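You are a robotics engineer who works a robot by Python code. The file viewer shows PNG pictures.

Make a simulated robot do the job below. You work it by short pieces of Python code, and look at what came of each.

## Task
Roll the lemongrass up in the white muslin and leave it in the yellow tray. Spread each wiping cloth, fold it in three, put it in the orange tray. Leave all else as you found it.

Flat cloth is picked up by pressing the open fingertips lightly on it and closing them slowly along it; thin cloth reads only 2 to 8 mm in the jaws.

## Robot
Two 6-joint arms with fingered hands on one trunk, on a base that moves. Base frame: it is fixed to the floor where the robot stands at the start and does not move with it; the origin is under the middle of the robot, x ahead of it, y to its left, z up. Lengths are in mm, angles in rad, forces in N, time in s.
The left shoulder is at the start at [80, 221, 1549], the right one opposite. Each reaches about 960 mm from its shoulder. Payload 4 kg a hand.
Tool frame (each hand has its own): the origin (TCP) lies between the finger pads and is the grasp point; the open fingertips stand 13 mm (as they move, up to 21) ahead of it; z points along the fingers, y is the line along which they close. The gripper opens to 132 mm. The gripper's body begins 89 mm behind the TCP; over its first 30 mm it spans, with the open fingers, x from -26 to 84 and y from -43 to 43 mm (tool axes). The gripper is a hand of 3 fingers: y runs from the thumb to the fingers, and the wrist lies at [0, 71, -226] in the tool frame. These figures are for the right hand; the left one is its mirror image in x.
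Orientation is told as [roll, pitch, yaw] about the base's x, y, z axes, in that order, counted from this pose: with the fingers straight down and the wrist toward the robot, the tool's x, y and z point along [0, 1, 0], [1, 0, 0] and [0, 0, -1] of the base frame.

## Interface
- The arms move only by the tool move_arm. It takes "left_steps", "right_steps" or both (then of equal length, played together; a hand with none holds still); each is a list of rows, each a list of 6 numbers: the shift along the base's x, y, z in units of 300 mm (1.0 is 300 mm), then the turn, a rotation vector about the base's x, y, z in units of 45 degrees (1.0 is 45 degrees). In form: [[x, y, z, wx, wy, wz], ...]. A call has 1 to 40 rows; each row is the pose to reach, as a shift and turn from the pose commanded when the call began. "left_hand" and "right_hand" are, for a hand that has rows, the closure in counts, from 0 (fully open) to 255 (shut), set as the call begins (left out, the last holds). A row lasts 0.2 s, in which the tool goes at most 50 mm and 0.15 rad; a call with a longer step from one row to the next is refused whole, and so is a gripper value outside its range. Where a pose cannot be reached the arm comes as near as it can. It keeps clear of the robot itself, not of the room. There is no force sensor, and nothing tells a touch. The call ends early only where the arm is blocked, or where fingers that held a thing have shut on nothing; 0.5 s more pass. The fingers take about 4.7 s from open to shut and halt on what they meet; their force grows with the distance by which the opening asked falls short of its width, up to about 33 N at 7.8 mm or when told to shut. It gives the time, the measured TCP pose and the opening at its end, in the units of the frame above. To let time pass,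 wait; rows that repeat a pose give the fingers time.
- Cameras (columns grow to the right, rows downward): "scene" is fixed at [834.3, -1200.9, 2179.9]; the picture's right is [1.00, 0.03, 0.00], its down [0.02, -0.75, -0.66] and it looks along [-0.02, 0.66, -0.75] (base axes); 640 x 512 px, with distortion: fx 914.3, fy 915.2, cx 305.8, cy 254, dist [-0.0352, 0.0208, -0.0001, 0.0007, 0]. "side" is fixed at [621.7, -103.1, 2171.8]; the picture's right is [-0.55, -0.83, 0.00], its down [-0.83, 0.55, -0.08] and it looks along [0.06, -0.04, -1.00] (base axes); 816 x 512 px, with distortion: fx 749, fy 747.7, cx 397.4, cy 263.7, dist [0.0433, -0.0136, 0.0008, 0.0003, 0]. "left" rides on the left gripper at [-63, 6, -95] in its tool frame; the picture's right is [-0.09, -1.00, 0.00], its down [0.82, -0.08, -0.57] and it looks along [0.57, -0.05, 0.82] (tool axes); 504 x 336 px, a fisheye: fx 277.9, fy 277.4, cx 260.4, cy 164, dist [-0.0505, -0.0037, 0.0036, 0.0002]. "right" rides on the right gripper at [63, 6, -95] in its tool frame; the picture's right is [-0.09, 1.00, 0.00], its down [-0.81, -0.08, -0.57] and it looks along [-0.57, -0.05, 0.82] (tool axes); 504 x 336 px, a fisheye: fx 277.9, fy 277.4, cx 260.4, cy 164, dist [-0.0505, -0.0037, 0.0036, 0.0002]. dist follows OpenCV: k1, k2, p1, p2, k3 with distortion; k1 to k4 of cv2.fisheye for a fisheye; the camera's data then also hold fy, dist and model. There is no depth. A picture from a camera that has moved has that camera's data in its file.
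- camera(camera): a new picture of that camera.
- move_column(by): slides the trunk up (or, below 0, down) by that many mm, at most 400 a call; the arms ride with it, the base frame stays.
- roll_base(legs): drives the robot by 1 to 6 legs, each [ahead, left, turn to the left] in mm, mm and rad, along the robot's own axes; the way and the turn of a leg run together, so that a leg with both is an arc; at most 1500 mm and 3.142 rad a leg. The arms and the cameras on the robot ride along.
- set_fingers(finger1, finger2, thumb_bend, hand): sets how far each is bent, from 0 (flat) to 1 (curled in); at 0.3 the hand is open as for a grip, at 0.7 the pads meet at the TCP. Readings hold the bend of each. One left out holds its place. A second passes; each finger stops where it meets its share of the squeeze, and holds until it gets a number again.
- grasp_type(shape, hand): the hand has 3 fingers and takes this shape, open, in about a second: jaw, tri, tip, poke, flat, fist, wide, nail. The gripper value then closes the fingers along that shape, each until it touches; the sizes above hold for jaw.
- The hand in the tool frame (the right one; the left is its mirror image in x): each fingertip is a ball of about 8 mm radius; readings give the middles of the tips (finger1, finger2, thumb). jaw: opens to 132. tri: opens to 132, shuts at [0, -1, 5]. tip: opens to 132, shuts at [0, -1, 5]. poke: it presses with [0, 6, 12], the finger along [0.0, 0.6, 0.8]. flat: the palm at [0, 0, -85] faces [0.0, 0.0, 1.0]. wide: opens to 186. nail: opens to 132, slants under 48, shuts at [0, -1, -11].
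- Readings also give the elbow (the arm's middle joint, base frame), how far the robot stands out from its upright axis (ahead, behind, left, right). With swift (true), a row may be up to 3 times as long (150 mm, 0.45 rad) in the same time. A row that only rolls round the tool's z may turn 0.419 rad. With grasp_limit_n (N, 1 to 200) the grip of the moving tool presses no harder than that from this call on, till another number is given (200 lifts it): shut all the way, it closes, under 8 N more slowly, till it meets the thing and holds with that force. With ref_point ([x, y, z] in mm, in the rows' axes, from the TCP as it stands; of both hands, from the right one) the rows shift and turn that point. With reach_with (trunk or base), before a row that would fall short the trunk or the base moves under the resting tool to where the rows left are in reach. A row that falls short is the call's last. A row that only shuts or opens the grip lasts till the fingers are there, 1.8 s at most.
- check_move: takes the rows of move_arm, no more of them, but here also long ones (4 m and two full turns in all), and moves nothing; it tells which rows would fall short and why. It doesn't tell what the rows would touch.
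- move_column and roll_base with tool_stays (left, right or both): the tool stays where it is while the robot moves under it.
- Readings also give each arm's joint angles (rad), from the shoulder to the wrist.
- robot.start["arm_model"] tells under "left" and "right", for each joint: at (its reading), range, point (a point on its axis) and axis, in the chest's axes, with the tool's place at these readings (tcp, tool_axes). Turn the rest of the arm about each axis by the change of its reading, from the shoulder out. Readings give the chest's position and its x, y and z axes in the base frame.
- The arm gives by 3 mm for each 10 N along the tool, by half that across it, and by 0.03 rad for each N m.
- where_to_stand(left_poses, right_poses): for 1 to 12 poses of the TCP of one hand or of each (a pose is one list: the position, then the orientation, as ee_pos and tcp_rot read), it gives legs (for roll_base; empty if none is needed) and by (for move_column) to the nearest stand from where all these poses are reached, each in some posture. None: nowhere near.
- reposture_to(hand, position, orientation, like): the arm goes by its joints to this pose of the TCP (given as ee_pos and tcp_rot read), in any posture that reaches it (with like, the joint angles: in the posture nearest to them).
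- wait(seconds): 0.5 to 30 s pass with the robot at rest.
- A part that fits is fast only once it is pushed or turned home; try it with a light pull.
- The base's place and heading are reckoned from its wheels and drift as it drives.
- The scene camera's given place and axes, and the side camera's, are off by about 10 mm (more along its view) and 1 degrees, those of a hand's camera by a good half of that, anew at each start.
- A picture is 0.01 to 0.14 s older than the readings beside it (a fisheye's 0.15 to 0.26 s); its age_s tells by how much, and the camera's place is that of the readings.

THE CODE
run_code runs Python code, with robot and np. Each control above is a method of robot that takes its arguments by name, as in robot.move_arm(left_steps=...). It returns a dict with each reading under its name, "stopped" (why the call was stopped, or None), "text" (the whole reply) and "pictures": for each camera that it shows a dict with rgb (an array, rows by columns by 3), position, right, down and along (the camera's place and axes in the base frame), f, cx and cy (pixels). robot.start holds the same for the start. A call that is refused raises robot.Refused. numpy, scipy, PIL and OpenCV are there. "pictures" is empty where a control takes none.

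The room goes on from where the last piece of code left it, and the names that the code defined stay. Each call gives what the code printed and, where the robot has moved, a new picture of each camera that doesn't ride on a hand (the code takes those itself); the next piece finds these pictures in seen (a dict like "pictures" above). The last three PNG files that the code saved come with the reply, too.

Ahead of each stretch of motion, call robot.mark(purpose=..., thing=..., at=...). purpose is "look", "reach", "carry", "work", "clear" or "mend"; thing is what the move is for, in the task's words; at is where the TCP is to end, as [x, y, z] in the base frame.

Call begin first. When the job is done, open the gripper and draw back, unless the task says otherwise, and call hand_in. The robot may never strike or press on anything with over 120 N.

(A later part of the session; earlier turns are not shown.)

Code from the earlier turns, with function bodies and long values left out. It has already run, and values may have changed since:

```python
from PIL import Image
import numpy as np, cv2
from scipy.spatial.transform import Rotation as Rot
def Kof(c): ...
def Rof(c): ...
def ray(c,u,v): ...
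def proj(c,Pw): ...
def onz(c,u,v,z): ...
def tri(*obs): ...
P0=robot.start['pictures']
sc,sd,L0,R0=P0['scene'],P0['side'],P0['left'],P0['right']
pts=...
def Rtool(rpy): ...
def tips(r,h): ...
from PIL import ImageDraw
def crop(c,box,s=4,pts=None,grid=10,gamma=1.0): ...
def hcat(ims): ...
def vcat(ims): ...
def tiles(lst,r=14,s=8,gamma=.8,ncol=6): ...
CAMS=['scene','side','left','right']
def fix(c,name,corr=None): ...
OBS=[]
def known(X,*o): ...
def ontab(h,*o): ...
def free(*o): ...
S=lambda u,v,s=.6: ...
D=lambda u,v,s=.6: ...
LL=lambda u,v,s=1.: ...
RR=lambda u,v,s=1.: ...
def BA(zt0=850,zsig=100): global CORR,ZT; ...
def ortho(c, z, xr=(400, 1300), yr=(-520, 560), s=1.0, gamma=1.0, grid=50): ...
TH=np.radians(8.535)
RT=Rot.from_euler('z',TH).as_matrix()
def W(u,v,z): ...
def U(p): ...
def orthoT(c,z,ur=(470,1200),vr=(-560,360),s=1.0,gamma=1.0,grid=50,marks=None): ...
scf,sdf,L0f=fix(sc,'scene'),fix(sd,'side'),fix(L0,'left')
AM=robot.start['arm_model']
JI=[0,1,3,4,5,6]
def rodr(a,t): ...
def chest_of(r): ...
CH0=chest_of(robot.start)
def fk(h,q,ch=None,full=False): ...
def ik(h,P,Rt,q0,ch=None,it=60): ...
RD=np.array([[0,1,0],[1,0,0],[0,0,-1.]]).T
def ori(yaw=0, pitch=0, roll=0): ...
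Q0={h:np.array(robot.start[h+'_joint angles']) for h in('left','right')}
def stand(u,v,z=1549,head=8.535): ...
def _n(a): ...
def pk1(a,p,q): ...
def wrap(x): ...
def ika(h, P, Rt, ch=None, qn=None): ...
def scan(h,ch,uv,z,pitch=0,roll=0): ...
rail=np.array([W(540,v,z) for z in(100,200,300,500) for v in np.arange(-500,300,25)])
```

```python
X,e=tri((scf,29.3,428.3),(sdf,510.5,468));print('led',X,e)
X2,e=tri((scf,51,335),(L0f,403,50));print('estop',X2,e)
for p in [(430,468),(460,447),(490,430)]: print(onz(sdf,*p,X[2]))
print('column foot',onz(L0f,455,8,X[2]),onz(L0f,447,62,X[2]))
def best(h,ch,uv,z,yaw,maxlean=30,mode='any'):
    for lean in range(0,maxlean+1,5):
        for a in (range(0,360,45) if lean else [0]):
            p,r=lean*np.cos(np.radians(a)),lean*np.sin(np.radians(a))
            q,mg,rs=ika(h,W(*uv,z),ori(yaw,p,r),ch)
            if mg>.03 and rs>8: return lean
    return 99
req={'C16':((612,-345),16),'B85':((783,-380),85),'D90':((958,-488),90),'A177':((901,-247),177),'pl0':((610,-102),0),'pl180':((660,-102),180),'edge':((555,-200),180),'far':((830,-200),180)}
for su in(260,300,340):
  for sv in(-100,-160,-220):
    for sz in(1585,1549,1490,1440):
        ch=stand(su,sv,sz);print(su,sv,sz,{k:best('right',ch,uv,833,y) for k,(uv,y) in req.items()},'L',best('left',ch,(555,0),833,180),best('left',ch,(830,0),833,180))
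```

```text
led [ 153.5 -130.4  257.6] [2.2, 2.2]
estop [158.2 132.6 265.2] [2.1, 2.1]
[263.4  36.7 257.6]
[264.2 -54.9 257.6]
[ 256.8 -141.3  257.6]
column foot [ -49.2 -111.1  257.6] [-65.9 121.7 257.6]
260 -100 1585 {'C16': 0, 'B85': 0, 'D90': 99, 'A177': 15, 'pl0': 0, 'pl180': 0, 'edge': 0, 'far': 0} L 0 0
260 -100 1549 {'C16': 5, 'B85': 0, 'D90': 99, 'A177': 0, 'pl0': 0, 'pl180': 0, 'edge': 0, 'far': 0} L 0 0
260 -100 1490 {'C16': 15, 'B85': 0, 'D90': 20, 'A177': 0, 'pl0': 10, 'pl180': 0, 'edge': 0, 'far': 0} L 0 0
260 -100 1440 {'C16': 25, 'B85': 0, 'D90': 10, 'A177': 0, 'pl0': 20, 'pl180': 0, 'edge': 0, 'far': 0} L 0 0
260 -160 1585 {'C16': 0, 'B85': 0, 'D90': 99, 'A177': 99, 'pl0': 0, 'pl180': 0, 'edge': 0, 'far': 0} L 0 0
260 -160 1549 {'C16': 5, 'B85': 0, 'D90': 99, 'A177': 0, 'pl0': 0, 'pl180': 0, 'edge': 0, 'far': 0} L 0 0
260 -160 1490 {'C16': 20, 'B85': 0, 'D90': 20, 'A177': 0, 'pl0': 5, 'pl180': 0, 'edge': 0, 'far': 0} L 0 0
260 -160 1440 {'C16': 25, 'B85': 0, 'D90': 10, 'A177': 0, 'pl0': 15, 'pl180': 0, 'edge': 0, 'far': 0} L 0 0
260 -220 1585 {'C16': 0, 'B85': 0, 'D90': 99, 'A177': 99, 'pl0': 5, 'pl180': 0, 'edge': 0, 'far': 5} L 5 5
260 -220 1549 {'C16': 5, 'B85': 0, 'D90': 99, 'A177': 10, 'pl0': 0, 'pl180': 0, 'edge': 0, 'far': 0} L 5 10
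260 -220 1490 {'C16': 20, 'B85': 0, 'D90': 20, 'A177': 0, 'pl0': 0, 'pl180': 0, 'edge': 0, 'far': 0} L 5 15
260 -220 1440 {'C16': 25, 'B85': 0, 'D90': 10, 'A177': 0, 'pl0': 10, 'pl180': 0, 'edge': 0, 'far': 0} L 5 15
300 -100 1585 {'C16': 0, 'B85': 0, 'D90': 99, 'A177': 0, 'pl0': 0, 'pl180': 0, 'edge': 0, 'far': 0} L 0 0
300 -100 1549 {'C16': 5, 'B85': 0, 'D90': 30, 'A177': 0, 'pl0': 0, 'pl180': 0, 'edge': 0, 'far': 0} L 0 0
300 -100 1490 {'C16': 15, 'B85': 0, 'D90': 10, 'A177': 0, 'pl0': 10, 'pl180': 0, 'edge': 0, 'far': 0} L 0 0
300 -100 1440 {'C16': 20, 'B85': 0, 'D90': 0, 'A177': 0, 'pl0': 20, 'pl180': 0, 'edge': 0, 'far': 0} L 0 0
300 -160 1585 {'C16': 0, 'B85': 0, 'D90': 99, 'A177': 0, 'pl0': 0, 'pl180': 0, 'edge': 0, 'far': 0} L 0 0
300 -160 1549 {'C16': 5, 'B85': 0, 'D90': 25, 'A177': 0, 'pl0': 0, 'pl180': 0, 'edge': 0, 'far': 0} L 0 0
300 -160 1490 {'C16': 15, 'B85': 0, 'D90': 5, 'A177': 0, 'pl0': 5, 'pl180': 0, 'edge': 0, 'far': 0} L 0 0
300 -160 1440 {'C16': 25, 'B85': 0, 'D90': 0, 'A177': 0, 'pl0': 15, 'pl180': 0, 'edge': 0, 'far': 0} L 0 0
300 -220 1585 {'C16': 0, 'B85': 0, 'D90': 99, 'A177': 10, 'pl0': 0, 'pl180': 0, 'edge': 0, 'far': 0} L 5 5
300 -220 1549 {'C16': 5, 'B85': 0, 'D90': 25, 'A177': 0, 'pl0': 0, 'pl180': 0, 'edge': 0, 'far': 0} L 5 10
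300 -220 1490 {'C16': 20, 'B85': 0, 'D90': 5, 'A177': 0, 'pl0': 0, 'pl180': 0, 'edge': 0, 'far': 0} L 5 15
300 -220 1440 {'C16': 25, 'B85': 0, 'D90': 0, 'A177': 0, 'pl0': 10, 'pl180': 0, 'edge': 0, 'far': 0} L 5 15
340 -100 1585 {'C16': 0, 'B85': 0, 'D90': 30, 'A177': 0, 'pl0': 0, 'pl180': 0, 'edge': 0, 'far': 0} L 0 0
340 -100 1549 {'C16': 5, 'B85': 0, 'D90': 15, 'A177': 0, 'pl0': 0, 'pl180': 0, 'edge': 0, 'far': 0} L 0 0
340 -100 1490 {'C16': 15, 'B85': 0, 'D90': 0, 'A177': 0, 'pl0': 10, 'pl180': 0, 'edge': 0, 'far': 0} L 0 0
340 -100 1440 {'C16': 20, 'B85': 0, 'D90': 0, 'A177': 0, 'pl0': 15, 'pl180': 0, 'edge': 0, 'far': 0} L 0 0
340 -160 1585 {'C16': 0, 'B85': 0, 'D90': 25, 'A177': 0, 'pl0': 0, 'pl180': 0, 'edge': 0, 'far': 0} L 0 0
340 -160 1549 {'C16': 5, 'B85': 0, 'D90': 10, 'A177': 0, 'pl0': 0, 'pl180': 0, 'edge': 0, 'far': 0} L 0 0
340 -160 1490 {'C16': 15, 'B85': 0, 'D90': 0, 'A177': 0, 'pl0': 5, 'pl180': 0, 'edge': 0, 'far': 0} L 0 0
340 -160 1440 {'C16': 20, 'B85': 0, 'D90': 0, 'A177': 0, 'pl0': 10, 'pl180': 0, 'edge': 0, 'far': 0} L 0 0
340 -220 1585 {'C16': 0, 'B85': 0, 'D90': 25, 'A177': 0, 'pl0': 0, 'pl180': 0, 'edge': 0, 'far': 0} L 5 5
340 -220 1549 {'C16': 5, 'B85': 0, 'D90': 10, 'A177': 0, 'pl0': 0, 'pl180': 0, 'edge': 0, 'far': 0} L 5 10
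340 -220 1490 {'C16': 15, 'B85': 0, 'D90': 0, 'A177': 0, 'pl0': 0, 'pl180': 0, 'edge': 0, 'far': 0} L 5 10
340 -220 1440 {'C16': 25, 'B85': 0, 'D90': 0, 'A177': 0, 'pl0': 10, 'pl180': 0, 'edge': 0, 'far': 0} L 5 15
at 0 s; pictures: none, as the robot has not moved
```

```python
lib=r'''
from scipy.interpolate import PchipInterpolator
# world = table axes (u ahead, v left, z up); told = GR@world+GT
GR=RT.copy();GT=np.zeros(3)
def W(u,v=None,z=None):
    p=np.array(u if v is None else [u,v,z],float); return p@GR.T+GT
def U(p): return (np.array(p,float)-GT)@GR
def oriw(yaw=0,pitch=0,roll=0):
    return Rot.from_rotvec(np.radians([roll,-pitch,0])).as_matrix()@Rot.from_euler('z',yaw,degrees=True).as_matrix()@RD
def ori(yaw=0,pitch=0,roll=0): return GR@oriw(yaw,pitch,roll)
def par(Pt,Rt,yaw0=0):
    R=GR.T@Rt;z=R[:,2];ax=np.cross([0,0,-1.],z);s=np.linalg.norm(ax);ang=np.arctan2(s,-z[2])
    rv=ax/s*ang if s>1e-9 else np.zeros(3)
    Rz=Rot.from_rotvec(rv).as_matrix().T@R@RD.T;yaw=np.degrees(np.arctan2(Rz[1,0],Rz[0,0]))
    yaw+=360*np.round((yaw0-yaw)/360)
    return np.r_[U(Pt),yaw,-np.degrees(rv[1]),np.degrees(rv[0])]
def meas(h,r=None):
    r=r or LAST; return par(np.array(r[h+'_ee_pos']),Rtool(r[h+'_tcp_rot']),CMD[h][3] if h in CMD else 0)
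def wtips(h,r=None): return U(tips(r or LAST,h))
BOX={'shelf':([889,-555,1138],[1180,-56,1160]),'wall':([1180,-2000,0],[1300,2000,2500]),
'o_front':([906,-486,1160],[920,-95,1222]),'o_back':([1155,-486,1160],[1170,-95,1222]),'o_left':([906,-109,1160],[1170,-95,1222]),'o_right':([906,-486,1160],[1170,-472,1222]),
'table':([504,-532,790],[1159,324,820])}
def spheres(h,q,ch):
    P,R,ps,ax=fk(h,q,ch,True);sg=1 if h=='right' else -1
    S=[(ps[2],70,'elbow')]+[(ps[2]+(ps[4]-ps[2])*t,47,'fore') for t in(.2,.35,.5,.65,.8)]
    S+=[(ps[4]+ax[4]*t,48,'wrist') for t in(-25,25)]
    S+=[(ps[4]-ax[5]*t*(1 if h=='left' else -1),40,'neck') for t in(50,90)]
    S+=[(P+R@[0,0,-115],47,'palm'),(P+R@[sg*66,6,-100],20,'cam')]
    return [(U(p),r,n) for p,r,n in S]
def clearance(h,q,ch):
    b=(1e9,'')
    for p,r,n in spheres(h,q,ch):
        for k,(lo,hi) in BOX.items():
            d=np.linalg.norm(np.maximum(0,np.maximum(np.array(lo)-p,p-np.array(hi))))-r
            if d<b[0]:b=(d,n+'/'+k)
    return b
def pose(p): return W(p[:3]),ori(*p[3:6])
def plan(paths,step=45,ang=.135,hold=0,ease=True):
    # paths: {hand:[waypoints (u,v,z,yaw,pitch,roll[,step])]}, equal counts; smooth through the waypoints
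    hs=list(paths);n=len(paths[hs[0]]);A={h:np.array([CMD[h]]+[list(w[:6])+[0]*(6-len(w[:6])) for w in paths[h]],float) for h in hs}
    steps=[next((paths[h][i][6] for h in hs if len(paths[h][i])>6),step) for i in range(n)]
    def cost(a,b,st): return max(np.linalg.norm(a[:3]-b[:3])/st,np.linalg.norm(Rot.from_matrix(oriw(*a[3:])@oriw(*b[3:]).T).as_rotvec())/ang)
    seg=[max(1e-3,max(max(np.linalg.norm(A[h][i+1,:3]-A[h][i,:3])/45,np.radians(np.linalg.norm(A[h][i+1,3:]-A[h][i,3:]))/.135) for h in hs)) for i in range(n)]
    t=np.r_[0,np.cumsum(seg)];f={h:PchipInterpolator(t,A[h]) for h in hs}
    ts=np.concatenate([np.linspace(t[i],t[i+1],25)[:-1] for i in range(n)]+[[t[-1]]]);c=[0]
    V={h:f[h](ts) for h in hs}
    for i in range(len(ts)-1): c.append(c[-1]+max(1e-6,max(cost(V[h][i],V[h][i+1],steps[i//24]) for h in hs)))
    N=max(1,int(np.ceil(c[-1]-1e-3)));tt=np.interp(np.linspace(0,c[-1],N+1)[1:],c,ts)
    return {h:np.r_[f[h](tt),np.tile(A[h][-1],(hold,1))] for h in hs}
def vet(pl,ch=None,quiet=False):
    ch=ch or chest_of(LAST);ok=True;out={}
    for h,ps in pl.items():
        q=np.array(LAST[h+'_joint angles']);mm=(9,0,0);rs_=1e9;cl=(1e9,'');dq=0;qs=[]
        for i,p in enumerate(ps):
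            q2,mg,rs=ika(h,*pose(p),ch,q)
            if i: dq=max(dq,np.abs(q2-q).max())
            q=q2;qs.append(q);rg=np.array(AM[h]['range']);j=JI[int(np.argmin(np.minimum(q-rg[:,0],rg[:,1]-q)[JI]))]
            mm=min(mm,(round(mg,3),i,j));rs_=min(rs_,rs);cl=min(cl,clearance(h,q,ch))
        out[h]=qs
        if not quiet:print(f'{h}: {len(ps)} rows, limit margin(row,joint) {mm}, reach {rs_:.0f}, dq {dq:.2f}, clear {cl[0]:.0f} {cl[1]}, q {np.round(q,2).tolist()}')
        ok&=mm[0]>-.02 and rs_>0 and cl[0]>0
    if len(out)==2:
        d=min(np.linalg.norm(a[0]-b[0])-a[1]-b[1] for ql,qr in zip(out['left'],out['right']) for a in spheres('left',ql,ch) for b in spheres('right',qr,ch))
        if not quiet:print('arm-arm %.0f'%d)
    return ok
def rows(h,ps):
    P0_,R0_=pose(CMD[h]);o=[];prev=np.zeros(3)
    for p in ps:
        P,R=pose(p);rv=Rot.from_matrix(R@R0_.T).as_rotvec()
        o.append([float(x) for x in np.r_[(P-P0_)/300,rv/(np.pi/4)]])
    return o
def chk(pl):
    r=robot.check_move(**{h+'_steps':rows(h,ps[:40]) for h,ps in pl.items()});print(r['text'])
def take(r):
    global LAST
    if 'left_ee_pos' in r: LAST=r
    return r
def status(hs=('left','right')):
    for h in hs:
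        m=meas(h);print(f" {h} at {m} err {m-CMD[h]} open {LAST[h+'_opening']} bend {LAST[h+'_bend']} tipz {wtips(h)[:,2]-8-ZT}")
def run(pl,lh=None,rh=None,force=False,quiet=False,**kw):
    if not vet(pl,quiet=quiet) and not force: raise RuntimeError('vet failed')
    n=len(next(iter(pl.values())));k=int(np.ceil(n/40));cuts=np.linspace(0,n,k+1).round().astype(int)
    for a,b in zip(cuts[:-1],cuts[1:]):
        args={h+'_steps':rows(h,ps[a:b]) for h,ps in pl.items()}
        if lh is not None:args['left_hand']=int(lh)
        if rh is not None:args['right_hand']=int(rh)
        r=take(robot.move_arm(**args,**kw))
        for h in pl:CMD[h]=np.array(pl[h][b-1],float)
        if r['stopped']:
            print('STOPPED',r['stopped']);status(pl);raise RuntimeError('stopped')
    if not quiet: print('t',r['t'],'chest',U(r['chest position']));status(pl)
    return r
def go(L=None,R=None,lh=None,rh=None,step=45,ang=.135,hold=0,**kw):
    p={}
    if L is not None:p['left']=L
    if R is not None:p['right']=R
    return run(plan(p,step,ang,hold),lh,rh,**kw)
def mark(purpose,thing,at): robot.mark(purpose=purpose,thing=thing,at=[round(float(x),1) for x in W(at[:3])])
def resync(hs=('left','right')):
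    for h in hs:CMD[h]=meas(h)
def toworld(c,name):
    d=fix(c,name);Rg,tg=(RT,np.zeros(3)) if name in('scene','side') else (GR,GT)
    d['position']=(d['position']-tg)@Rg
    for k in('right','down','along'):d[k]=d[k]@Rg
    d['raw']=c;return d
def cam(name): return toworld(robot.camera(camera=name)['pictures'][name],name)
def top(c,ur=(470,1000),vr=(-540,340),s=1.4,z=None,gamma=.8,grid=50,marks=None):
    z=ZT+1 if z is None else z
    xs=np.arange(ur[1],ur[0],-1/s);ys=np.arange(vr[1],vr[0],-1/s)
    Y,X=np.meshgrid(ys,xs);Pw=np.c_[X.ravel(),Y.ravel(),np.full(X.size,z)]
    uv=proj(c,Pw).astype(np.float32)
    if c['model']!='fisheye': uv[((Pw-c['position'])@c['along'])<=0]=-10
    a=cv2.remap(c['rgb'],uv[:,0].reshape(X.shape),uv[:,1].reshape(X.shape),cv2.INTER_CUBIC)
    if gamma!=1:a=(255*(a/255.)**gamma).astype(np.uint8)
    im=Image.fromarray(a);d=ImageDraw.Draw(im)
    if grid:
        for x in range(int(np.ceil(ur[0]/grid))*grid,int(ur[1]),grid):
            d.text((2,(ur[1]-x)*s-5),str(x),fill='yellow')
            for y in range(int(np.ceil(vr[0]/grid))*grid,int(vr[1]),grid):
                u,v=(vr[1]-y)*s,(ur[1]-x)*s;d.line([u-2,v,u+2,v],fill='red');d.line([u,v-2,u,v+2],fill='red')
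        for y in range(int(np.ceil(vr[0]/grid))*grid,int(vr[1]),grid): d.text(((vr[1]-y)*s-8,2),str(y),fill='yellow')
    if marks is not None:
        for m in marks:
            u,v=(vr[1]-m[1])*s,(ur[1]-m[0])*s;d.ellipse([u-3,v-3,u+3,v+3],outline='cyan')
    return im
def big(c,s=2,gamma=.8,pts=None):
    h,w=c['rgb'].shape[:2];return crop(c,(0,0,w,h),s,None if pts is None else proj(c,pts),grid=20,gamma=gamma)
'''
exec(lib);open('lib.py','w').write(lib)
LAST=robot.start;CMD={};resync();print(CMD)
pl=plan({'left':[(600,130,1010,-125,10,0)],'right':[(600,-347,905,14,25,0)]})
vet(pl);chk(pl)
for a in np.linspace(0,1,5):
    vet({h:p[-1:] for h,p in pl.items()},ch=(W(310*a,-130*a,1549),Rot.from_euler('z',8.535*a,degrees=True).as_matrix()))
```

```text
{'left': array([ 682.7,    8.1, 1053.3,   -8.5,   -0.1,    0.1]), 'right': array([ 495. , -467.5,  924.3,   -8.5,   -0. ,    0. ])}
left: 16 rows, limit margin(row,joint) (np.float64(-0.178), 3, 5), reach 2, dq 0.20, clear 143 wrist/o_front, q [-0.17, 0.14, 0.0, 1.67, -0.72, -1.43, -1.85]
right: 16 rows, limit margin(row,joint) (np.float64(0.022), 0, 5), reach 24, dq 0.03, clear 142 palm/table, q [0.04, 0.45, 0.0, 0.96, -0.2, -1.63, -0.39]
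arm-arm 267
left hand would fall short: row 1, 2, 3, 4, 5, 6, 7, 8, 9, 10, 11, 12, 13, 14, 15, 16 (row 1: joint 5 at its end (1 is at the shoulder); short by 6.0 mm and 0.07 rad; another posture of the arm reaches the last pose; with reach_with the robot looks for a place from which the rows are in reach)
left fingertips at the last pose, as now bent (base frame): [[528.0, 158.0, 998.0], [549.0, 148.0, 1002.0], [603.0, 286.0, 1015.0]]
right fingertips at the last pose, as now bent (base frame): [[703.0, -214.0, 931.0], [711.0, -237.0, 934.0], [582.0, -281.0, 872.0]]
left: 1 rows, limit margin(row,joint) (np.float64(0.579), 0, 5), reach 177, dq 0.00, clear 256 palm/table, q [-0.17, 0.15, 0.0, 1.65, -0.72, -1.43, -1.84]
right: 1 rows, limit margin(row,joint) (np.float64(0.393), 0, 5), reach 46, dq 0.00, clear 142 palm/table, q [0.04, 0.47, 0.0, 0.93, -0.2, -1.61, -0.39]
arm-arm 274
left: 1 rows, limit margin(row,joint) (np.float64(0.563), 0, 5), reach 236, dq 0.00, clear 256 palm/table, q [-0.19, -0.05, 0.0, 1.88, -0.72, -1.44, -1.88]
right: 1 rows, limit margin(row,joint) (np.float64(0.253), 0, 5), reach 115, dq 0.00, clear 142 palm/table, q [0.05, 0.18, 0.0, 1.36, -0.2, -1.75, -0.38]
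arm-arm 274
left: 1 rows, limit margin(row,joint) (np.float64(0.497), 0, 3), reach 288, dq 0.00, clear 256 palm/table, q [-0.2, -0.25, 0.0, 2.07, -0.71, -1.42, -1.89]
right: 1 rows, limit margin(row,joint) (np.float64(0.202), 0, 5), reach 177, dq 0.00, clear 142 palm/table, q [0.04, -0.07, 0.0, 1.64, -0.19, -1.81, -0.34]
arm-arm 274
left: 1 rows, limit margin(row,joint) (np.float64(0.343), 0, 3), reach 334, dq 0.00, clear 256 palm/table, q [-0.2, -0.46, 0.0, 2.22, -0.7, -1.35, -1.88]
right: 1 rows, limit margin(row,joint) (np.float64(0.208), 0, 5), reach 230, dq 0.00, clear 142 palm/table, q [-0.0, -0.3, 0.0, 1.86, -0.17, -1.8, -0.26]
arm-arm 273
left: 1 rows, limit margin(row,joint) (np.float64(0.23), 0, 3), reach 369, dq 0.00, clear 256 palm/table, q [-0.14, -0.68, 0.0, 2.34, -0.69, -1.21, -1.88]
right: 1 rows, limit margin(row,joint) (np.float64(0.261), 0, 5), reach 271, dq 0.00, clear 142 palm/table, q [-0.11, -0.52, 0.0, 2.01, -0.13, -1.75, -0.1]
arm-arm 272
at 0 s; pictures: scene, side
```

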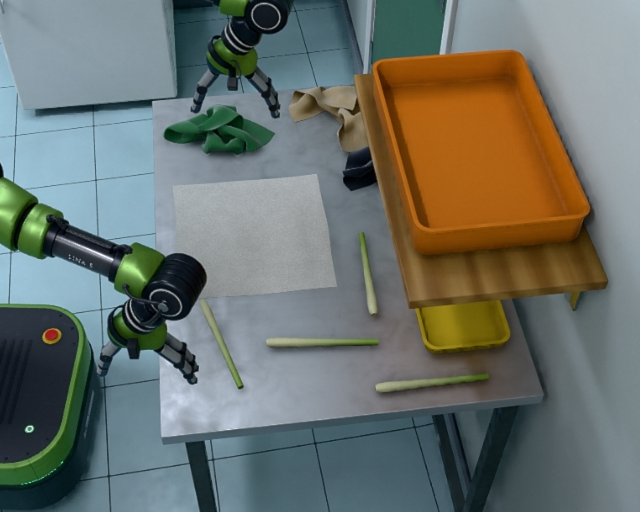

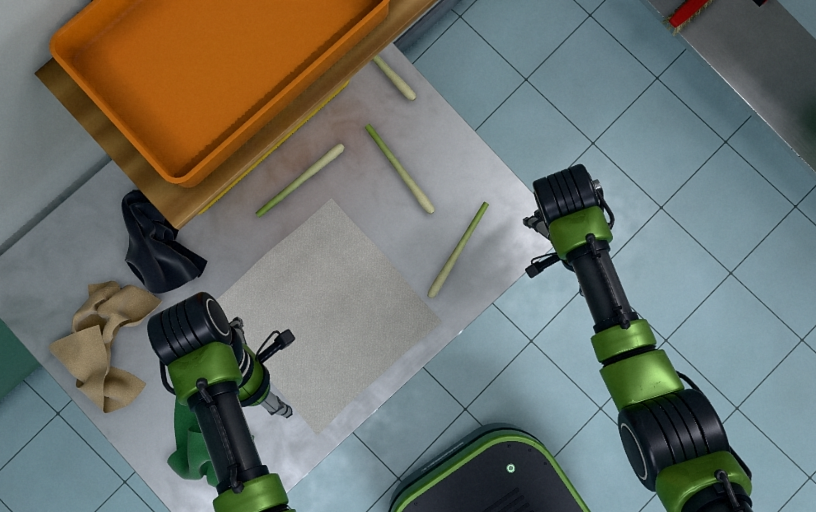

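```python
pl=plan({'left':[(690,35,1035,-22,14,0),(680,140,990,-125,10,0)],'right':[(530,-425,915,0,12,0),(600,-347,900,14,22,0)]})
vet(pl);
r=robot.check_move(**{h+'_steps':rows(h,ps[:40]) for h,ps in pl.items()});print(r['text']);print({k:v for k,v in r.items() if k not in('text','pictures')})
if 'fall short:' not in r['text']:
    mark('reach','lemongrass',(600,-347,900))
    r=run(pl,lh=178,rh=160)
    print(r['text']);print(r['pictures'].keys())
```

```text
left: 16 rows, limit margin(row,joint) (np.float64(-0.089), 0, 5), reach 16, dq 0.21, clear 158 wrist/o_front, q [-0.1, 0.34, 0.0, 1.33, -0.72, -1.29, -1.81]
right: 16 rows, limit margin(row,joint) (np.float64(0.042), 0, 5), reach 34, dq 0.09, clear 140 palm/table, q [0.04, 0.5, 0.0, 0.87, -0.21, -1.64, -0.38]
arm-arm 257
left hand would fall short: row 1, 2, 3, 4, 5, 6, 7, 8, 9, 10 (row 1: joint 5 at its end (1 is at the shoulder); short by 11.0 mm and 0.122 rad; another posture of the arm reaches the last pose; with reach_with the robot looks for a place from which the rows are in reach)
left fingertips at the last pose, as now bent (base frame): [[605.0, 180.0, 978.0], [626.0, 169.0, 982.0], [681.0, 308.0, 995.0]]
right fingertips at the last pose, as now bent (base frame): [[704.0, -214.0, 923.0], [713.0, -236.0, 925.0], [581.0, -281.0, 870.0]]
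{'stopped': None, 'left hand would fall short': 'row 1, 2, 3, 4, 5, 6, 7, 8, 9, 10 (row 1: joint 5 at its end (1 is at the shoulder); short by 11.0 mm and 0.122 rad; another posture of the arm reaches the last pose; with reach_with the robot looks for a place from which the rows are in reach)', 'left fingertips at the last pose, as now bent (base frame)': [[605.0, 180.0, 978.0], [626.0, 169.0, 982.0], [681.0, 308.0, 995.0]], 'right fingertips at the last pose, as now bent (base frame)': [[704.0, -214.0, 923.0], [713.0, -236.0, 925.0], [581.0, -281.0, 870.0]]}
at 0 s; pictures: scene, side
```

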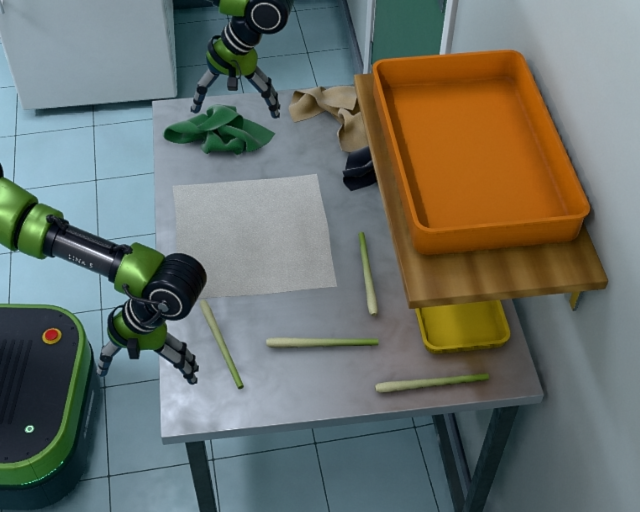

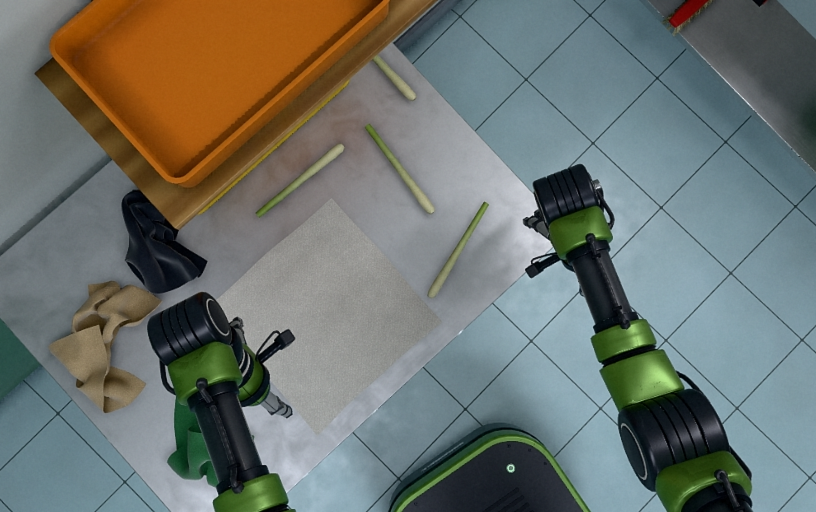

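```python
lib2=r'''
def jway(h,target,n=6,start=None):
    # waypoints along a straight line in joint space
    ch=chest_of(LAST);s=CMD[h] if start is None else np.array(start,float);qa=ika(h,*pose(s),ch,np.array(LAST[h+'_joint angles']))[0];qb=ika(h,*pose(np.array(target[:6],float)),ch)[0]
    o=[];y=s[3]
    for a in np.linspace(0,1,n+1)[1:-1]:
        P,R=fk(h,qa+(qb-qa)*a,ch);u,_,vt=np.linalg.svd(R);p=par(P,u@vt,y);y=p[3];o.append(tuple(p))
    return o+[tuple(target)]
def lway(h,target,n=6,start=None):
    s=CMD[h] if start is None else np.array(start,float)
    return [tuple(s+(np.array(target[:6],float)-s)*a) for a in np.linspace(0,1,n+1)[1:]]
def short(pl):
    r=robot.check_move(**{h+'_steps':rows(h,ps[:40]) for h,ps in pl.items()})
    s=[k+': '+str(v) for k,v in r.items() if 'short' in k]
    if s:print(s)
    return bool(s)
'''
exec(lib2);open('lib.py','a').write(lib2)
wl=jway('left',(680,140,990,-125,10,0));print(np.array(wl))
pl=plan({'left':wl,'right':jway('right',(600,-347,900,14,22,0))})
vet(pl)
if not short(pl):
    mark('reach','lemongrass',(600,-347,900))
    r=run(pl,lh=178,rh=160)
    print(r['text']);print(r['pictures'].keys())
```

```text
[[ 708.1   10.1 1023.9  -25.2    8.5   -7.3]
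 [ 724.3   16.4 1002.9  -44.3   13.1  -13.5]
 [ 726.4   31.   989.1  -65.    14.   -17. ]
 [ 717.2   56.   980.9  -86.2   12.5  -16.2]
 [ 700.6   92.7  979.9 -106.5   10.6  -10.4]
 [ 680.   140.   990.  -125.    10.     0. ]]
left: 17 rows, limit margin(row,joint) (np.float64(0.096), 0, 5), reach -2, dq 0.12, clear 142 wrist/o_front, q [-0.1, 0.34, 0.0, 1.33, -0.72, -1.29, -1.81]
right: 17 rows, limit margin(row,joint) (np.float64(0.033), 0, 5), reach 22, dq 0.02, clear 140 palm/table, q [0.04, 0.5, 0.0, 0.87, -0.21, -1.64, -0.38]
arm-arm 278
left: 17 rows, limit margin(row,joint) (np.float64(0.096), 0, 5), reach -2, dq 0.12, clear 142 wrist/o_front, q [-0.1, 0.34, 0.0, 1.33, -0.72, -1.29, -1.81]
right: 17 rows, limit margin(row,joint) (np.float64(0.033), 0, 5), reach 22, dq 0.02, clear 140 palm/table, q [0.04, 0.5, 0.0, 0.87, -0.21, -1.64, -0.38]
arm-arm 278
Traceback (most recent call last):
  File "code12", line 25, in <module>
    r=run(pl,lh=178,rh=160)
RuntimeError: vet failed
at 0 s; pictures: scene, side
```

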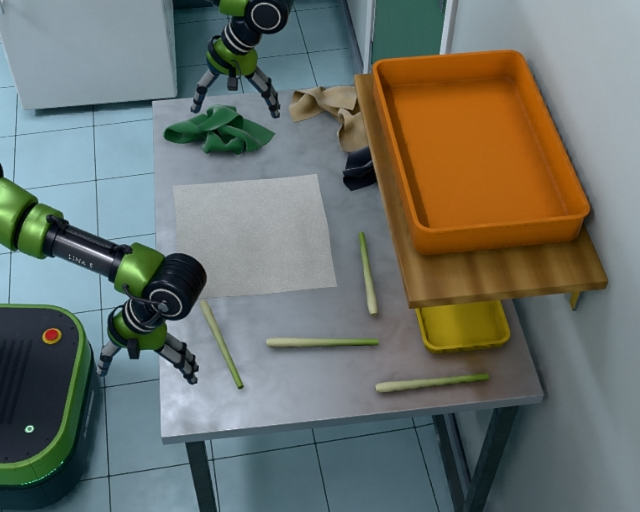

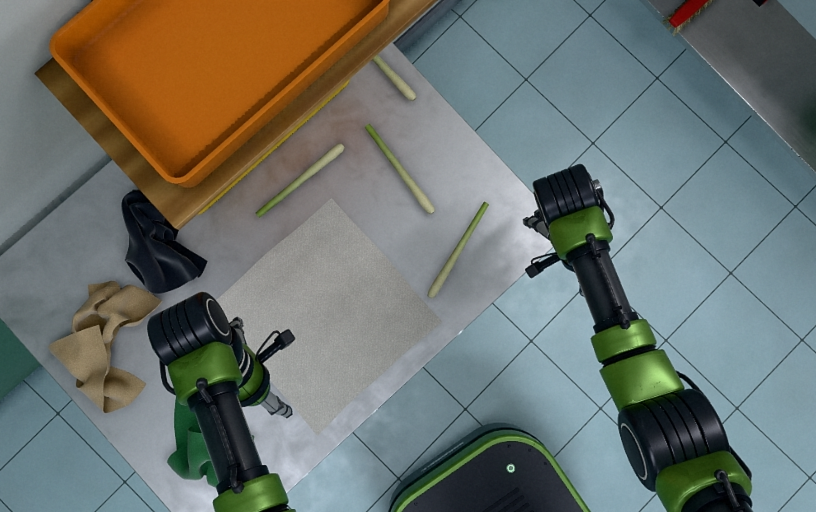

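```python
mark('reach','lemongrass',(600,-347,900))
r=run(pl,lh=178,rh=160,force=True)
print(r['text']);print(r['pictures'].keys())
A1={n:cam(n) for n in CAMS};rA1=LAST
hcat([big(A1['left'],1),big(A1['right'],1)]).save('a.png')
```

```text
left: 17 rows, limit margin(row,joint) (np.float64(0.096), 0, 5), reach -2, dq 0.12, clear 142 wrist/o_front, q [-0.1, 0.34, 0.0, 1.33, -0.72, -1.29, -1.81]
right: 17 rows, limit margin(row,joint) (np.float64(0.033), 0, 5), reach 22, dq 0.02, clear 140 palm/table, q [0.04, 0.5, 0.0, 0.87, -0.21, -1.64, -0.38]
arm-arm 278
t 4.7 chest [   4.4   -0.9 1549.6]
 left at [ 675.8  142.   991.8 -124.9   10.     0. ] err [-4.2  2.   1.8  0.1 -0.   0. ] open 39.6 bend [0.58, 0.58, 0.58] tipz [153.6 157.3 161.8]
 right at [ 598.4 -346.3  901.8   13.9   22.    -0.1] err [-1.6  0.7  1.8 -0.1  0.  -0.1] open 49.7 bend [0.55, 0.55, 0.55] tipz [79.7 81.7 56.9]
t: 4.7
left_ee_pos: [647.2, 240.7, 991.8]
left_tcp_rot: [0.143, 0.099, -2.023]
left_opening: 39.6
left_shape: jaw
left_bend: [0.58, 0.58, 0.58]
left_fingertips: [[-12.4, 28.5, 5.0], [12.1, 29.5, 4.7], [0.2, -28.4, 4.2]]
left_joint angles: [-0.099, 0.316, 0.0, 1.375, -0.716, -1.302, -1.82]
left_elbow: [232.0, 206.0, 1205.0]
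right_ee_pos: [643.2, -253.6, 901.8]
right_tcp_rot: [-0.098, -0.372, 0.41]
right_opening: 49.7
right_shape: jaw
right_bend: [0.55, 0.55, 0.55]
right_fingertips: [[12.1, 33.6, 4.8], [-11.5, 32.7, 4.7], [-0.1, -34.1, 4.1]]
right_joint angles: [0.035, 0.478, 0.0, 0.92, -0.209, -1.662, -0.386]
right_elbow: [286.0, -228.0, 1234.0]
left joints allow a turn about the tool's z of: [0.873, -1.396]
right joints allow a turn about the tool's z of: [3.316, -2.443]
trunk travel left (down, up): [-802.0, 38.0]
robot x, y, heading: [2.1, 1.0, 0.005]
stands out: [700.0, 290.0, 310.0, 300.0]
chest position: [4.5, -0.2, 1549.6]
chest axes: [[1.0, 0.0, -0.0029], [0.0, 1.0, 0.0001], [0.0029, -0.0001, 1.0]]
dict_keys([])
at 5 s; pictures: scene, side, a.png
```

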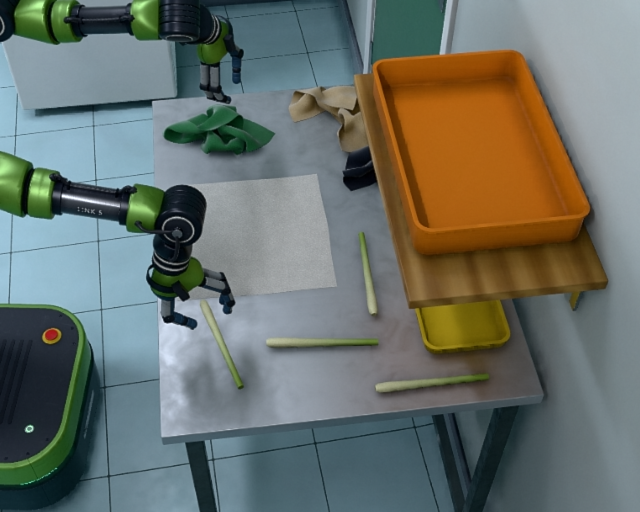

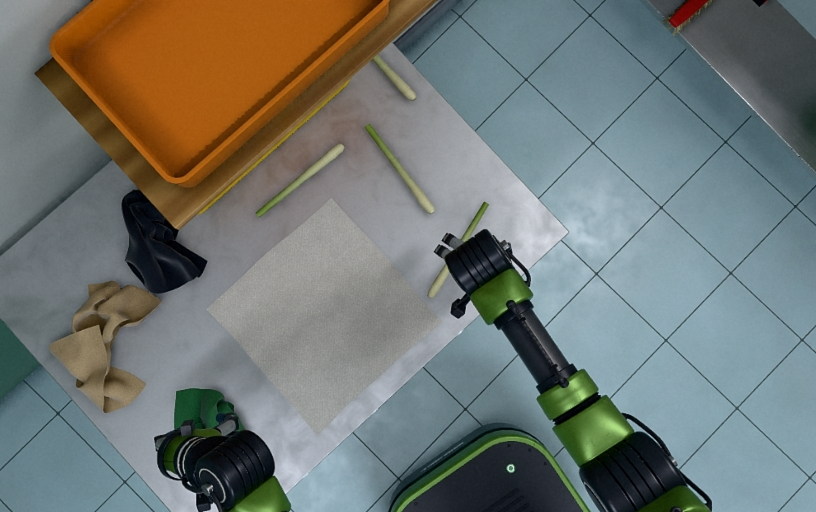

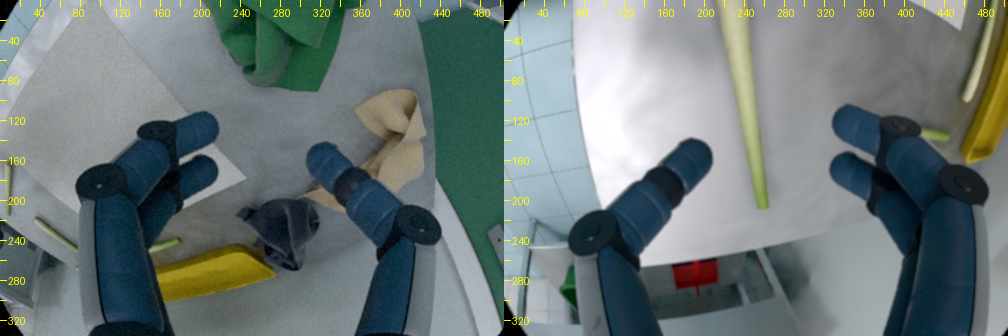

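```python
for h in('left','right'):
    P,R=fk(h,np.array(LAST[h+'_joint angles']),chest_of(LAST));print(h,P-LAST[h+'_ee_pos'],np.degrees(Rot.from_matrix(R@Rtool(LAST[h+'_tcp_rot']).T).as_rotvec()))
    c=A1[h]['raw'];Rt=Rtool(LAST[h+'_tcp_rot']);print((c['position']-LAST[h+'_ee_pos'])@Rt, np.round(Rof(c)@Rt,3).tolist())
    c=P0[h];Rt=Rtool(robot.start[h+'_tcp_rot']);print((c['position']-robot.start[h+'_ee_pos'])@Rt)
LM={'mFR':(840.8,-254.6,ZT+1),'mFL':(842.8,47,ZT+1),'mNL':(541.4,49.3,ZT+1),'mNR':(541.5,-250.1,ZT+1),'tNR':(504,-531.9,ZT),'tFR':(1158.8,-533,ZT),'Cthin':(643,-455,ZT+5),'Bthin':(895,-391,ZT+5),'Athin':(907,-132,ZT+5),'Athick':(897,-335,ZT+9),'navy':U([897.9,123.1,822.1])}
lm=np.array(list(LM.values()))
big(A1['left'],3,pts=np.r_[lm,wtips('left')]).save('a.png');big(A1['right'],3,pts=np.r_[lm,wtips('right')]).save('b.png')
hcat([crop(A1['scene'],(140,260,260,350),6,proj(A1['scene'],wtips('right')),gamma=.7),crop(A1['scene'],(180,30,280,120),6,proj(A1['scene'],wtips('left')),gamma=.7)]).save('c.png')
```

```text
left [-4.   0.7  2. ] [-0.1 -0.2  0. ]
[-63.    6.6 -94.1] [[-0.091, -0.996, -0.001], [0.815, -0.074, -0.575], [0.573, -0.053, 0.818]]
[-64.3   6.3 -94.3]
right [-4.4  0.5  2.1] [-0.1 -0.1  0. ]
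[ 62.5   5.7 -95.2] [[-0.093, 0.996, -0.0], [-0.815, -0.076, -0.574], [-0.572, -0.054, 0.819]]
[ 62.5   6.  -95. ]
at 5 s; pictures: a.png, b.png, c.png
```

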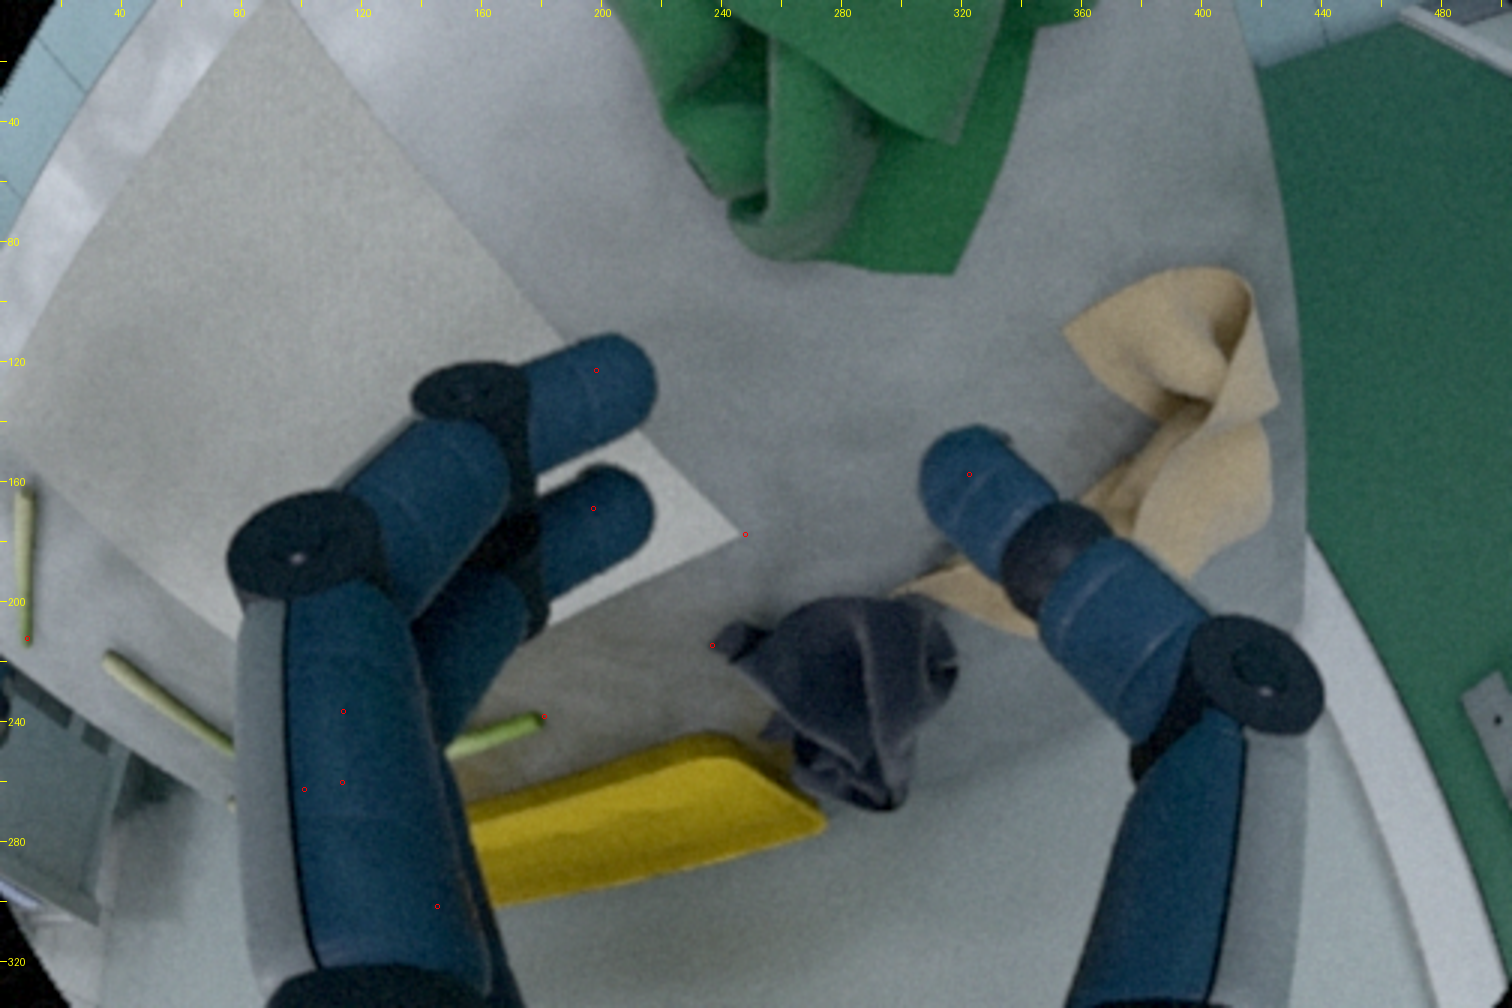

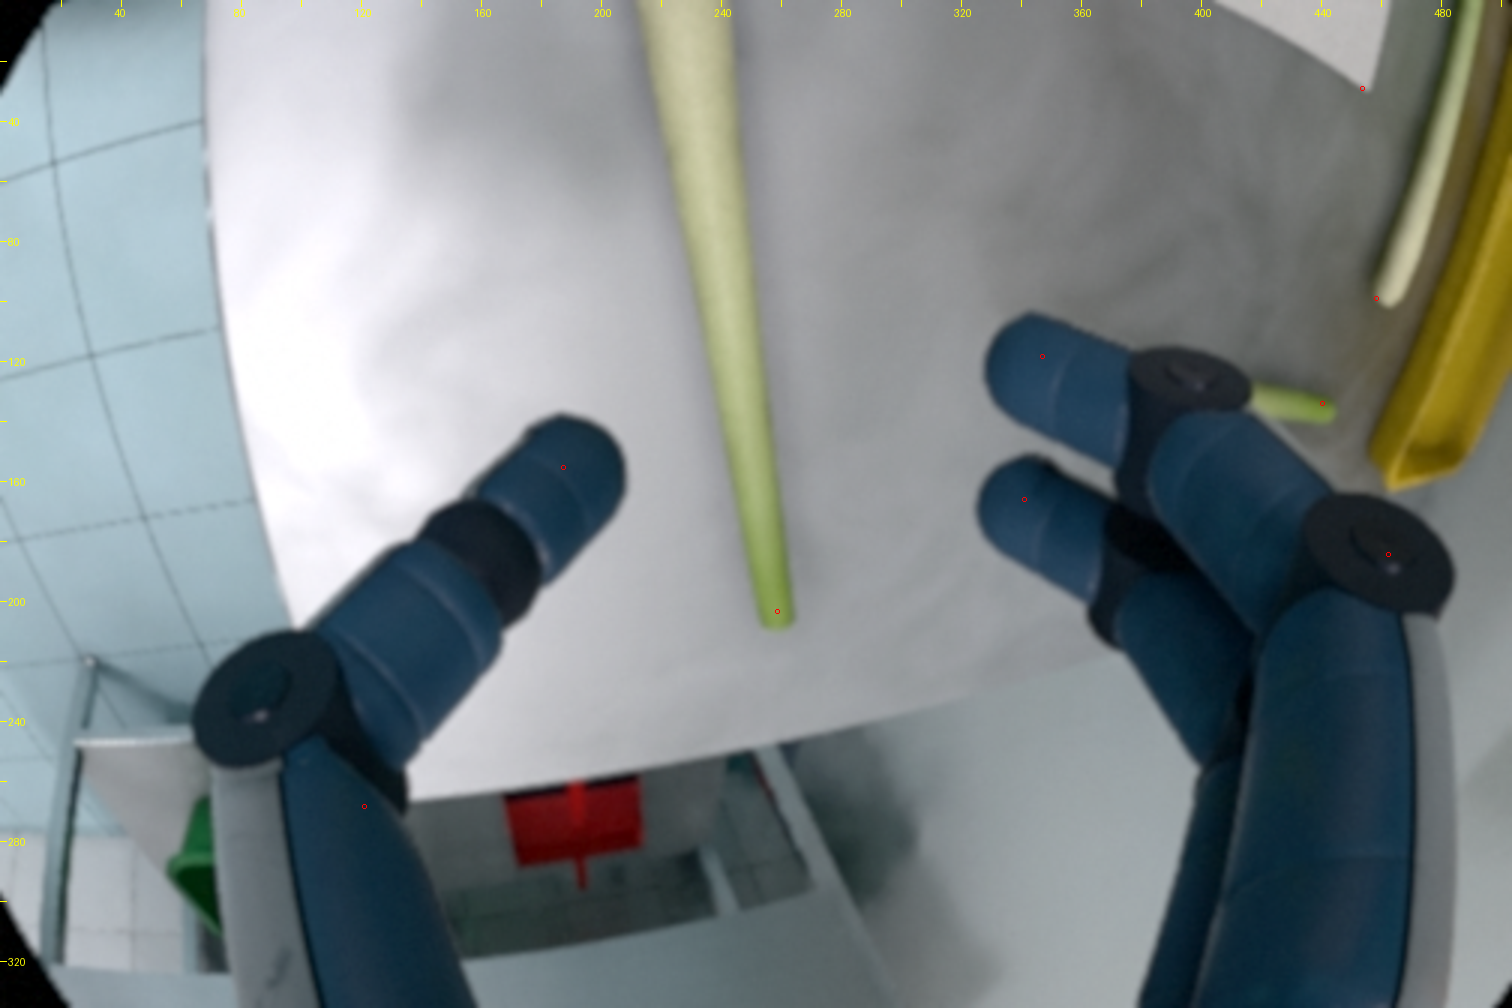

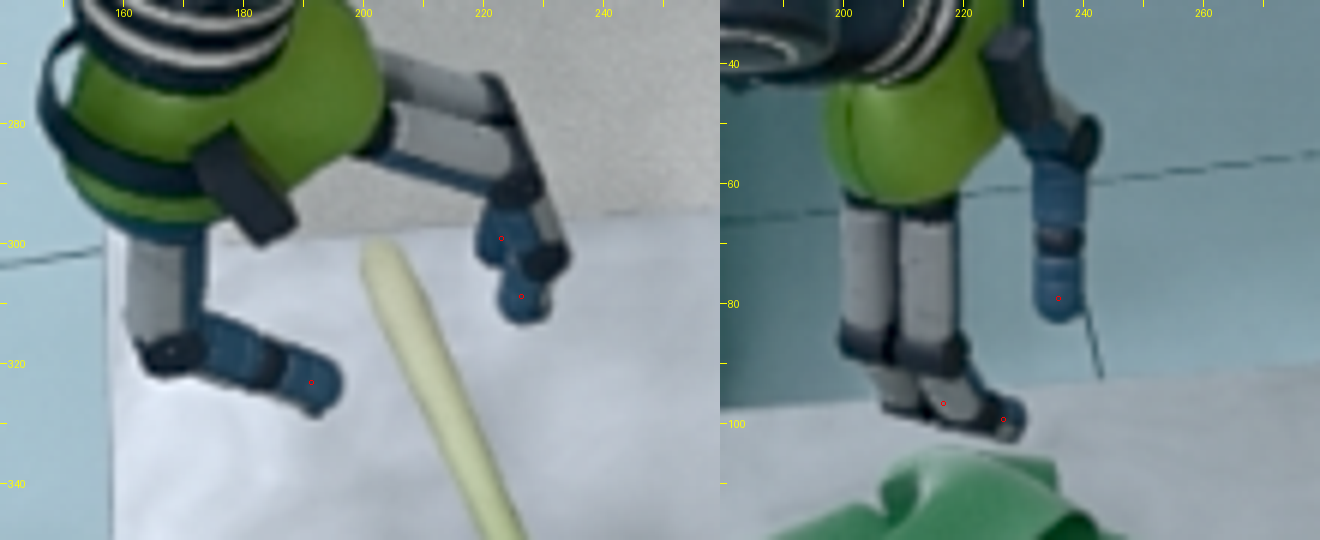

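```python
L1=lambda u,v,s=1.:('left',A1['left']['raw'],u,v,s); R1=lambda u,v,s=1.:('right',A1['right']['raw'],u,v,s)
def addobs(i,*o): OBS[i]=(OBS[i][0],OBS[i][1],tuple(OBS[i][2])+o)
T1=np.r_[tips(rA1,'left'),tips(rA1,'right')]
known(T1[0],L1(203,127,2));known(T1[1],L1(202.3,169.7,2));known(T1[2],L1(322.3,159,2),S(235.7,78.7,.7))
known(T1[3],R1(344.7,121.7,2),S(223,299.3,1));known(T1[4],R1(341.3,167.3,2),S(226.8,308.8,.7));known(T1[5],R1(191,155.7,2),S(191.5,323.3,.7))
addobs(6,R1(456.7,30.3));addobs(8,L1(246.7,178.3),D(207.3,312,1));addobs(12,L1(238.3,214));addobs(13,R1(258.7,207,1.5),L1(8.7,214,1.5))
addobs(14,R1(461.7,100.7,2));addobs(15,L1(180.7,238.7,1.5));addobs(16,L1(34.7,217.7,2));addobs(17,R1(444,136.7,1.5));addobs(18,L1(8,162,2))
addobs(10,D(568.3,232.5,1))
BA()
c=toworld(A1['right']['raw'],'right');Pm=U(rA1['right_ee_pos']);Rm=GR.T@Rtool(rA1['right_tcp_rot'])
def intool(c,u,v,x):
    o,d=ray(c,u,v);o=(o-Pm)@Rm;d=d@Rm;return o+d*(x-o[0])/d[0]
print('f1 tip',intool(c,344.7,121.7,12),'dip',intool(c,396,124.5,21),'pip',intool(c,460,184,22.5))
print('th tip',intool(c,191,155.7,0),'dip',intool(c,160,188,3),'pip',intool(c,86,231,11))
c=toworld(R0,'right');Pm=U(robot.start['right_ee_pos']);Rm=GR.T@Rtool(robot.start['right_tcp_rot'])
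print('open f1 tip',intool(c,428.5,118,12),'dip',intool(c,451,131.5,21),'pip',intool(c,476,191,22.5))
print('open th tip',intool(c,111,161,0),'dip',intool(c,105,180,5),'pip',intool(c,80,236,11))
```

```text
k [ 747.7   97.4 1048.1] [('scene', [-0.3, 0.6]), ('side', [0.7, 1.3]), ('left', [1.7, 1.4])]
k [ 747.6  121.2 1048.1] [('left', [2.2, 1.0])]
k [ 598.5  109.1 1049.2] [('scene', [-0.6, -0.1]), ('side', [-0.3, -0.0]), ('left', [-0.3, 1.3])]
k [ 633.4 -376.9  919.3] [('scene', [-0.0, 0.4]), ('side', [-0.7, -0.3]), ('right', [0.8, 0.3])]
k [ 633.3 -400.6  919.3] [('scene', [0.3, 0.3]), ('side', [-0.0, -0.4]), ('right', [0.7, 0.8])]
k [ 484.3 -388.9  920.2] [('scene', [-0.0, -0.1]), ('side', [0.9, -0.6]), ('right', [0.8, 1.4])]
t [ 869.3 -127.7  822.9] [('scene', [0.2, -0.5]), ('side', [0.2, 0.0]), ('right', [-0.6, 0.2])]
t [528.5 128.4 822.9] [('scene', [-0.3, -0.1]), ('side', [-0.5, -0.3]), ('left', [-0.1, -0.3])]
t [825.5 170.3 822.9] [('scene', [-0.4, -0.2]), ('left', [0.7, -0.3]), ('left', [0.3, -0.2]), ('side', [-0.6, -2.8])]
f [ 889.9   76.7 1159.5] [('scene', [0.1, -0.0]), ('side', [0.1, 0.1])]
t [ 576.4 -449.8  821.9] [('scene', [-0.4, -1.2]), ('right', [0.5, 0.8]), ('side', [0.3, -0.8])]
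t [450.9 394.7 821.9] [('scene', [0.1, 0.1]), ('left', [0.2, 0.3])]
f [898.7 123.3 820.8] [('scene', [0.4, 0.1]), ('side', [-0.2, 0.3]), ('left', [0.3, 0.2]), ('left', [-0.9, 0.3])]
t [ 703.1 -355.6  826.9] [('scene', [0.0, 0.3]), ('side', [0.1, 0.1]), ('right', [-1.1, 0.5]), ('right', [1.2, -1.3]), ('left', [-0.3, -0.9])]
t [ 935.  -197.6  830.9] [('scene', [0.6, -0.1]), ('side', [0.4, 0.0]), ('right', [-1.2, -1.0])]
t [917.    3.1 826.9] [('scene', [0.2, 0.6]), ('side', [-0.1, 0.6]), ('left', [0.1, 0.4])]
t [ 743.8 -264.1  830.9] [('scene', [0.5, 0.2]), ('side', [0.2, 0.5]), ('left', [0.1, 0.2])]
t [ 943.2 -255.   826.9] [('scene', [0.9, 0.3]), ('side', [-0.3, 0.5]), ('right', [-1.7, -0.4])]
t [ 620.2 -174.5  830.9] [('scene', [-0.6, 0.2]), ('side', [-0.3, 0.3]), ('left', [0.3, 1.7])]
t [ 935.9 -353.9  830.9] [('scene', [0.5, -0.0]), ('side', [0.3, 0.4])]
k [624.7 220.8 982.3] [('left', [-2.3, -2.6])]
k [645.9 209.  986. ] [('left', [-2.5, 0.4])]
k [660.4 266.1 990.5] [('left', [1.8, -0.2]), ('scene', [0.0, 0.5])]
k [ 669.3 -229.6  908.5] [('right', [2.0, -2.2]), ('scene', [0.2, -0.0])]
k [ 677.1 -251.9  910.4] [('right', [-0.5, -0.2]), ('scene', [-0.2, 0.1])]
k [ 615.6 -266.1  885.6] [('right', [-3.6, 0.5]), ('scene', [0.1, 0.2])]
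ZT 821.8692510451519 1.0392417331978607
scene [0.82, -0.18, -0.18] [-0.7 -3.4 10.6]
side [0.15, -0.07, -0.38] [ 1.   2.4 -3.8]
left [0.22, -0.5, -0.23] [-1.8 -0.6 -8.2]
right [0.14, 0.63, 0.8] [-0.8 -0.3  2.3]
f1 tip [12.  32.3  3.1] dip [ 21.   44.9 -17.5] pip [ 22.5  49.8 -51.3]
th tip [  0.  -32.4   4.1] dip [  3.  -38.2 -20.8] pip [ 11.  -52.7 -50.2]
open f1 tip [12.  74.2  5.3] dip [ 21.   66.  -22.8] pip [ 22.5  53.8 -54.5]
open th tip [  0.  -75.9   5.5] dip [  5.  -65.  -16.7] pip [ 11.  -53.9 -52.3]
at 5 s; pictures: none, as the robot has not moved
```

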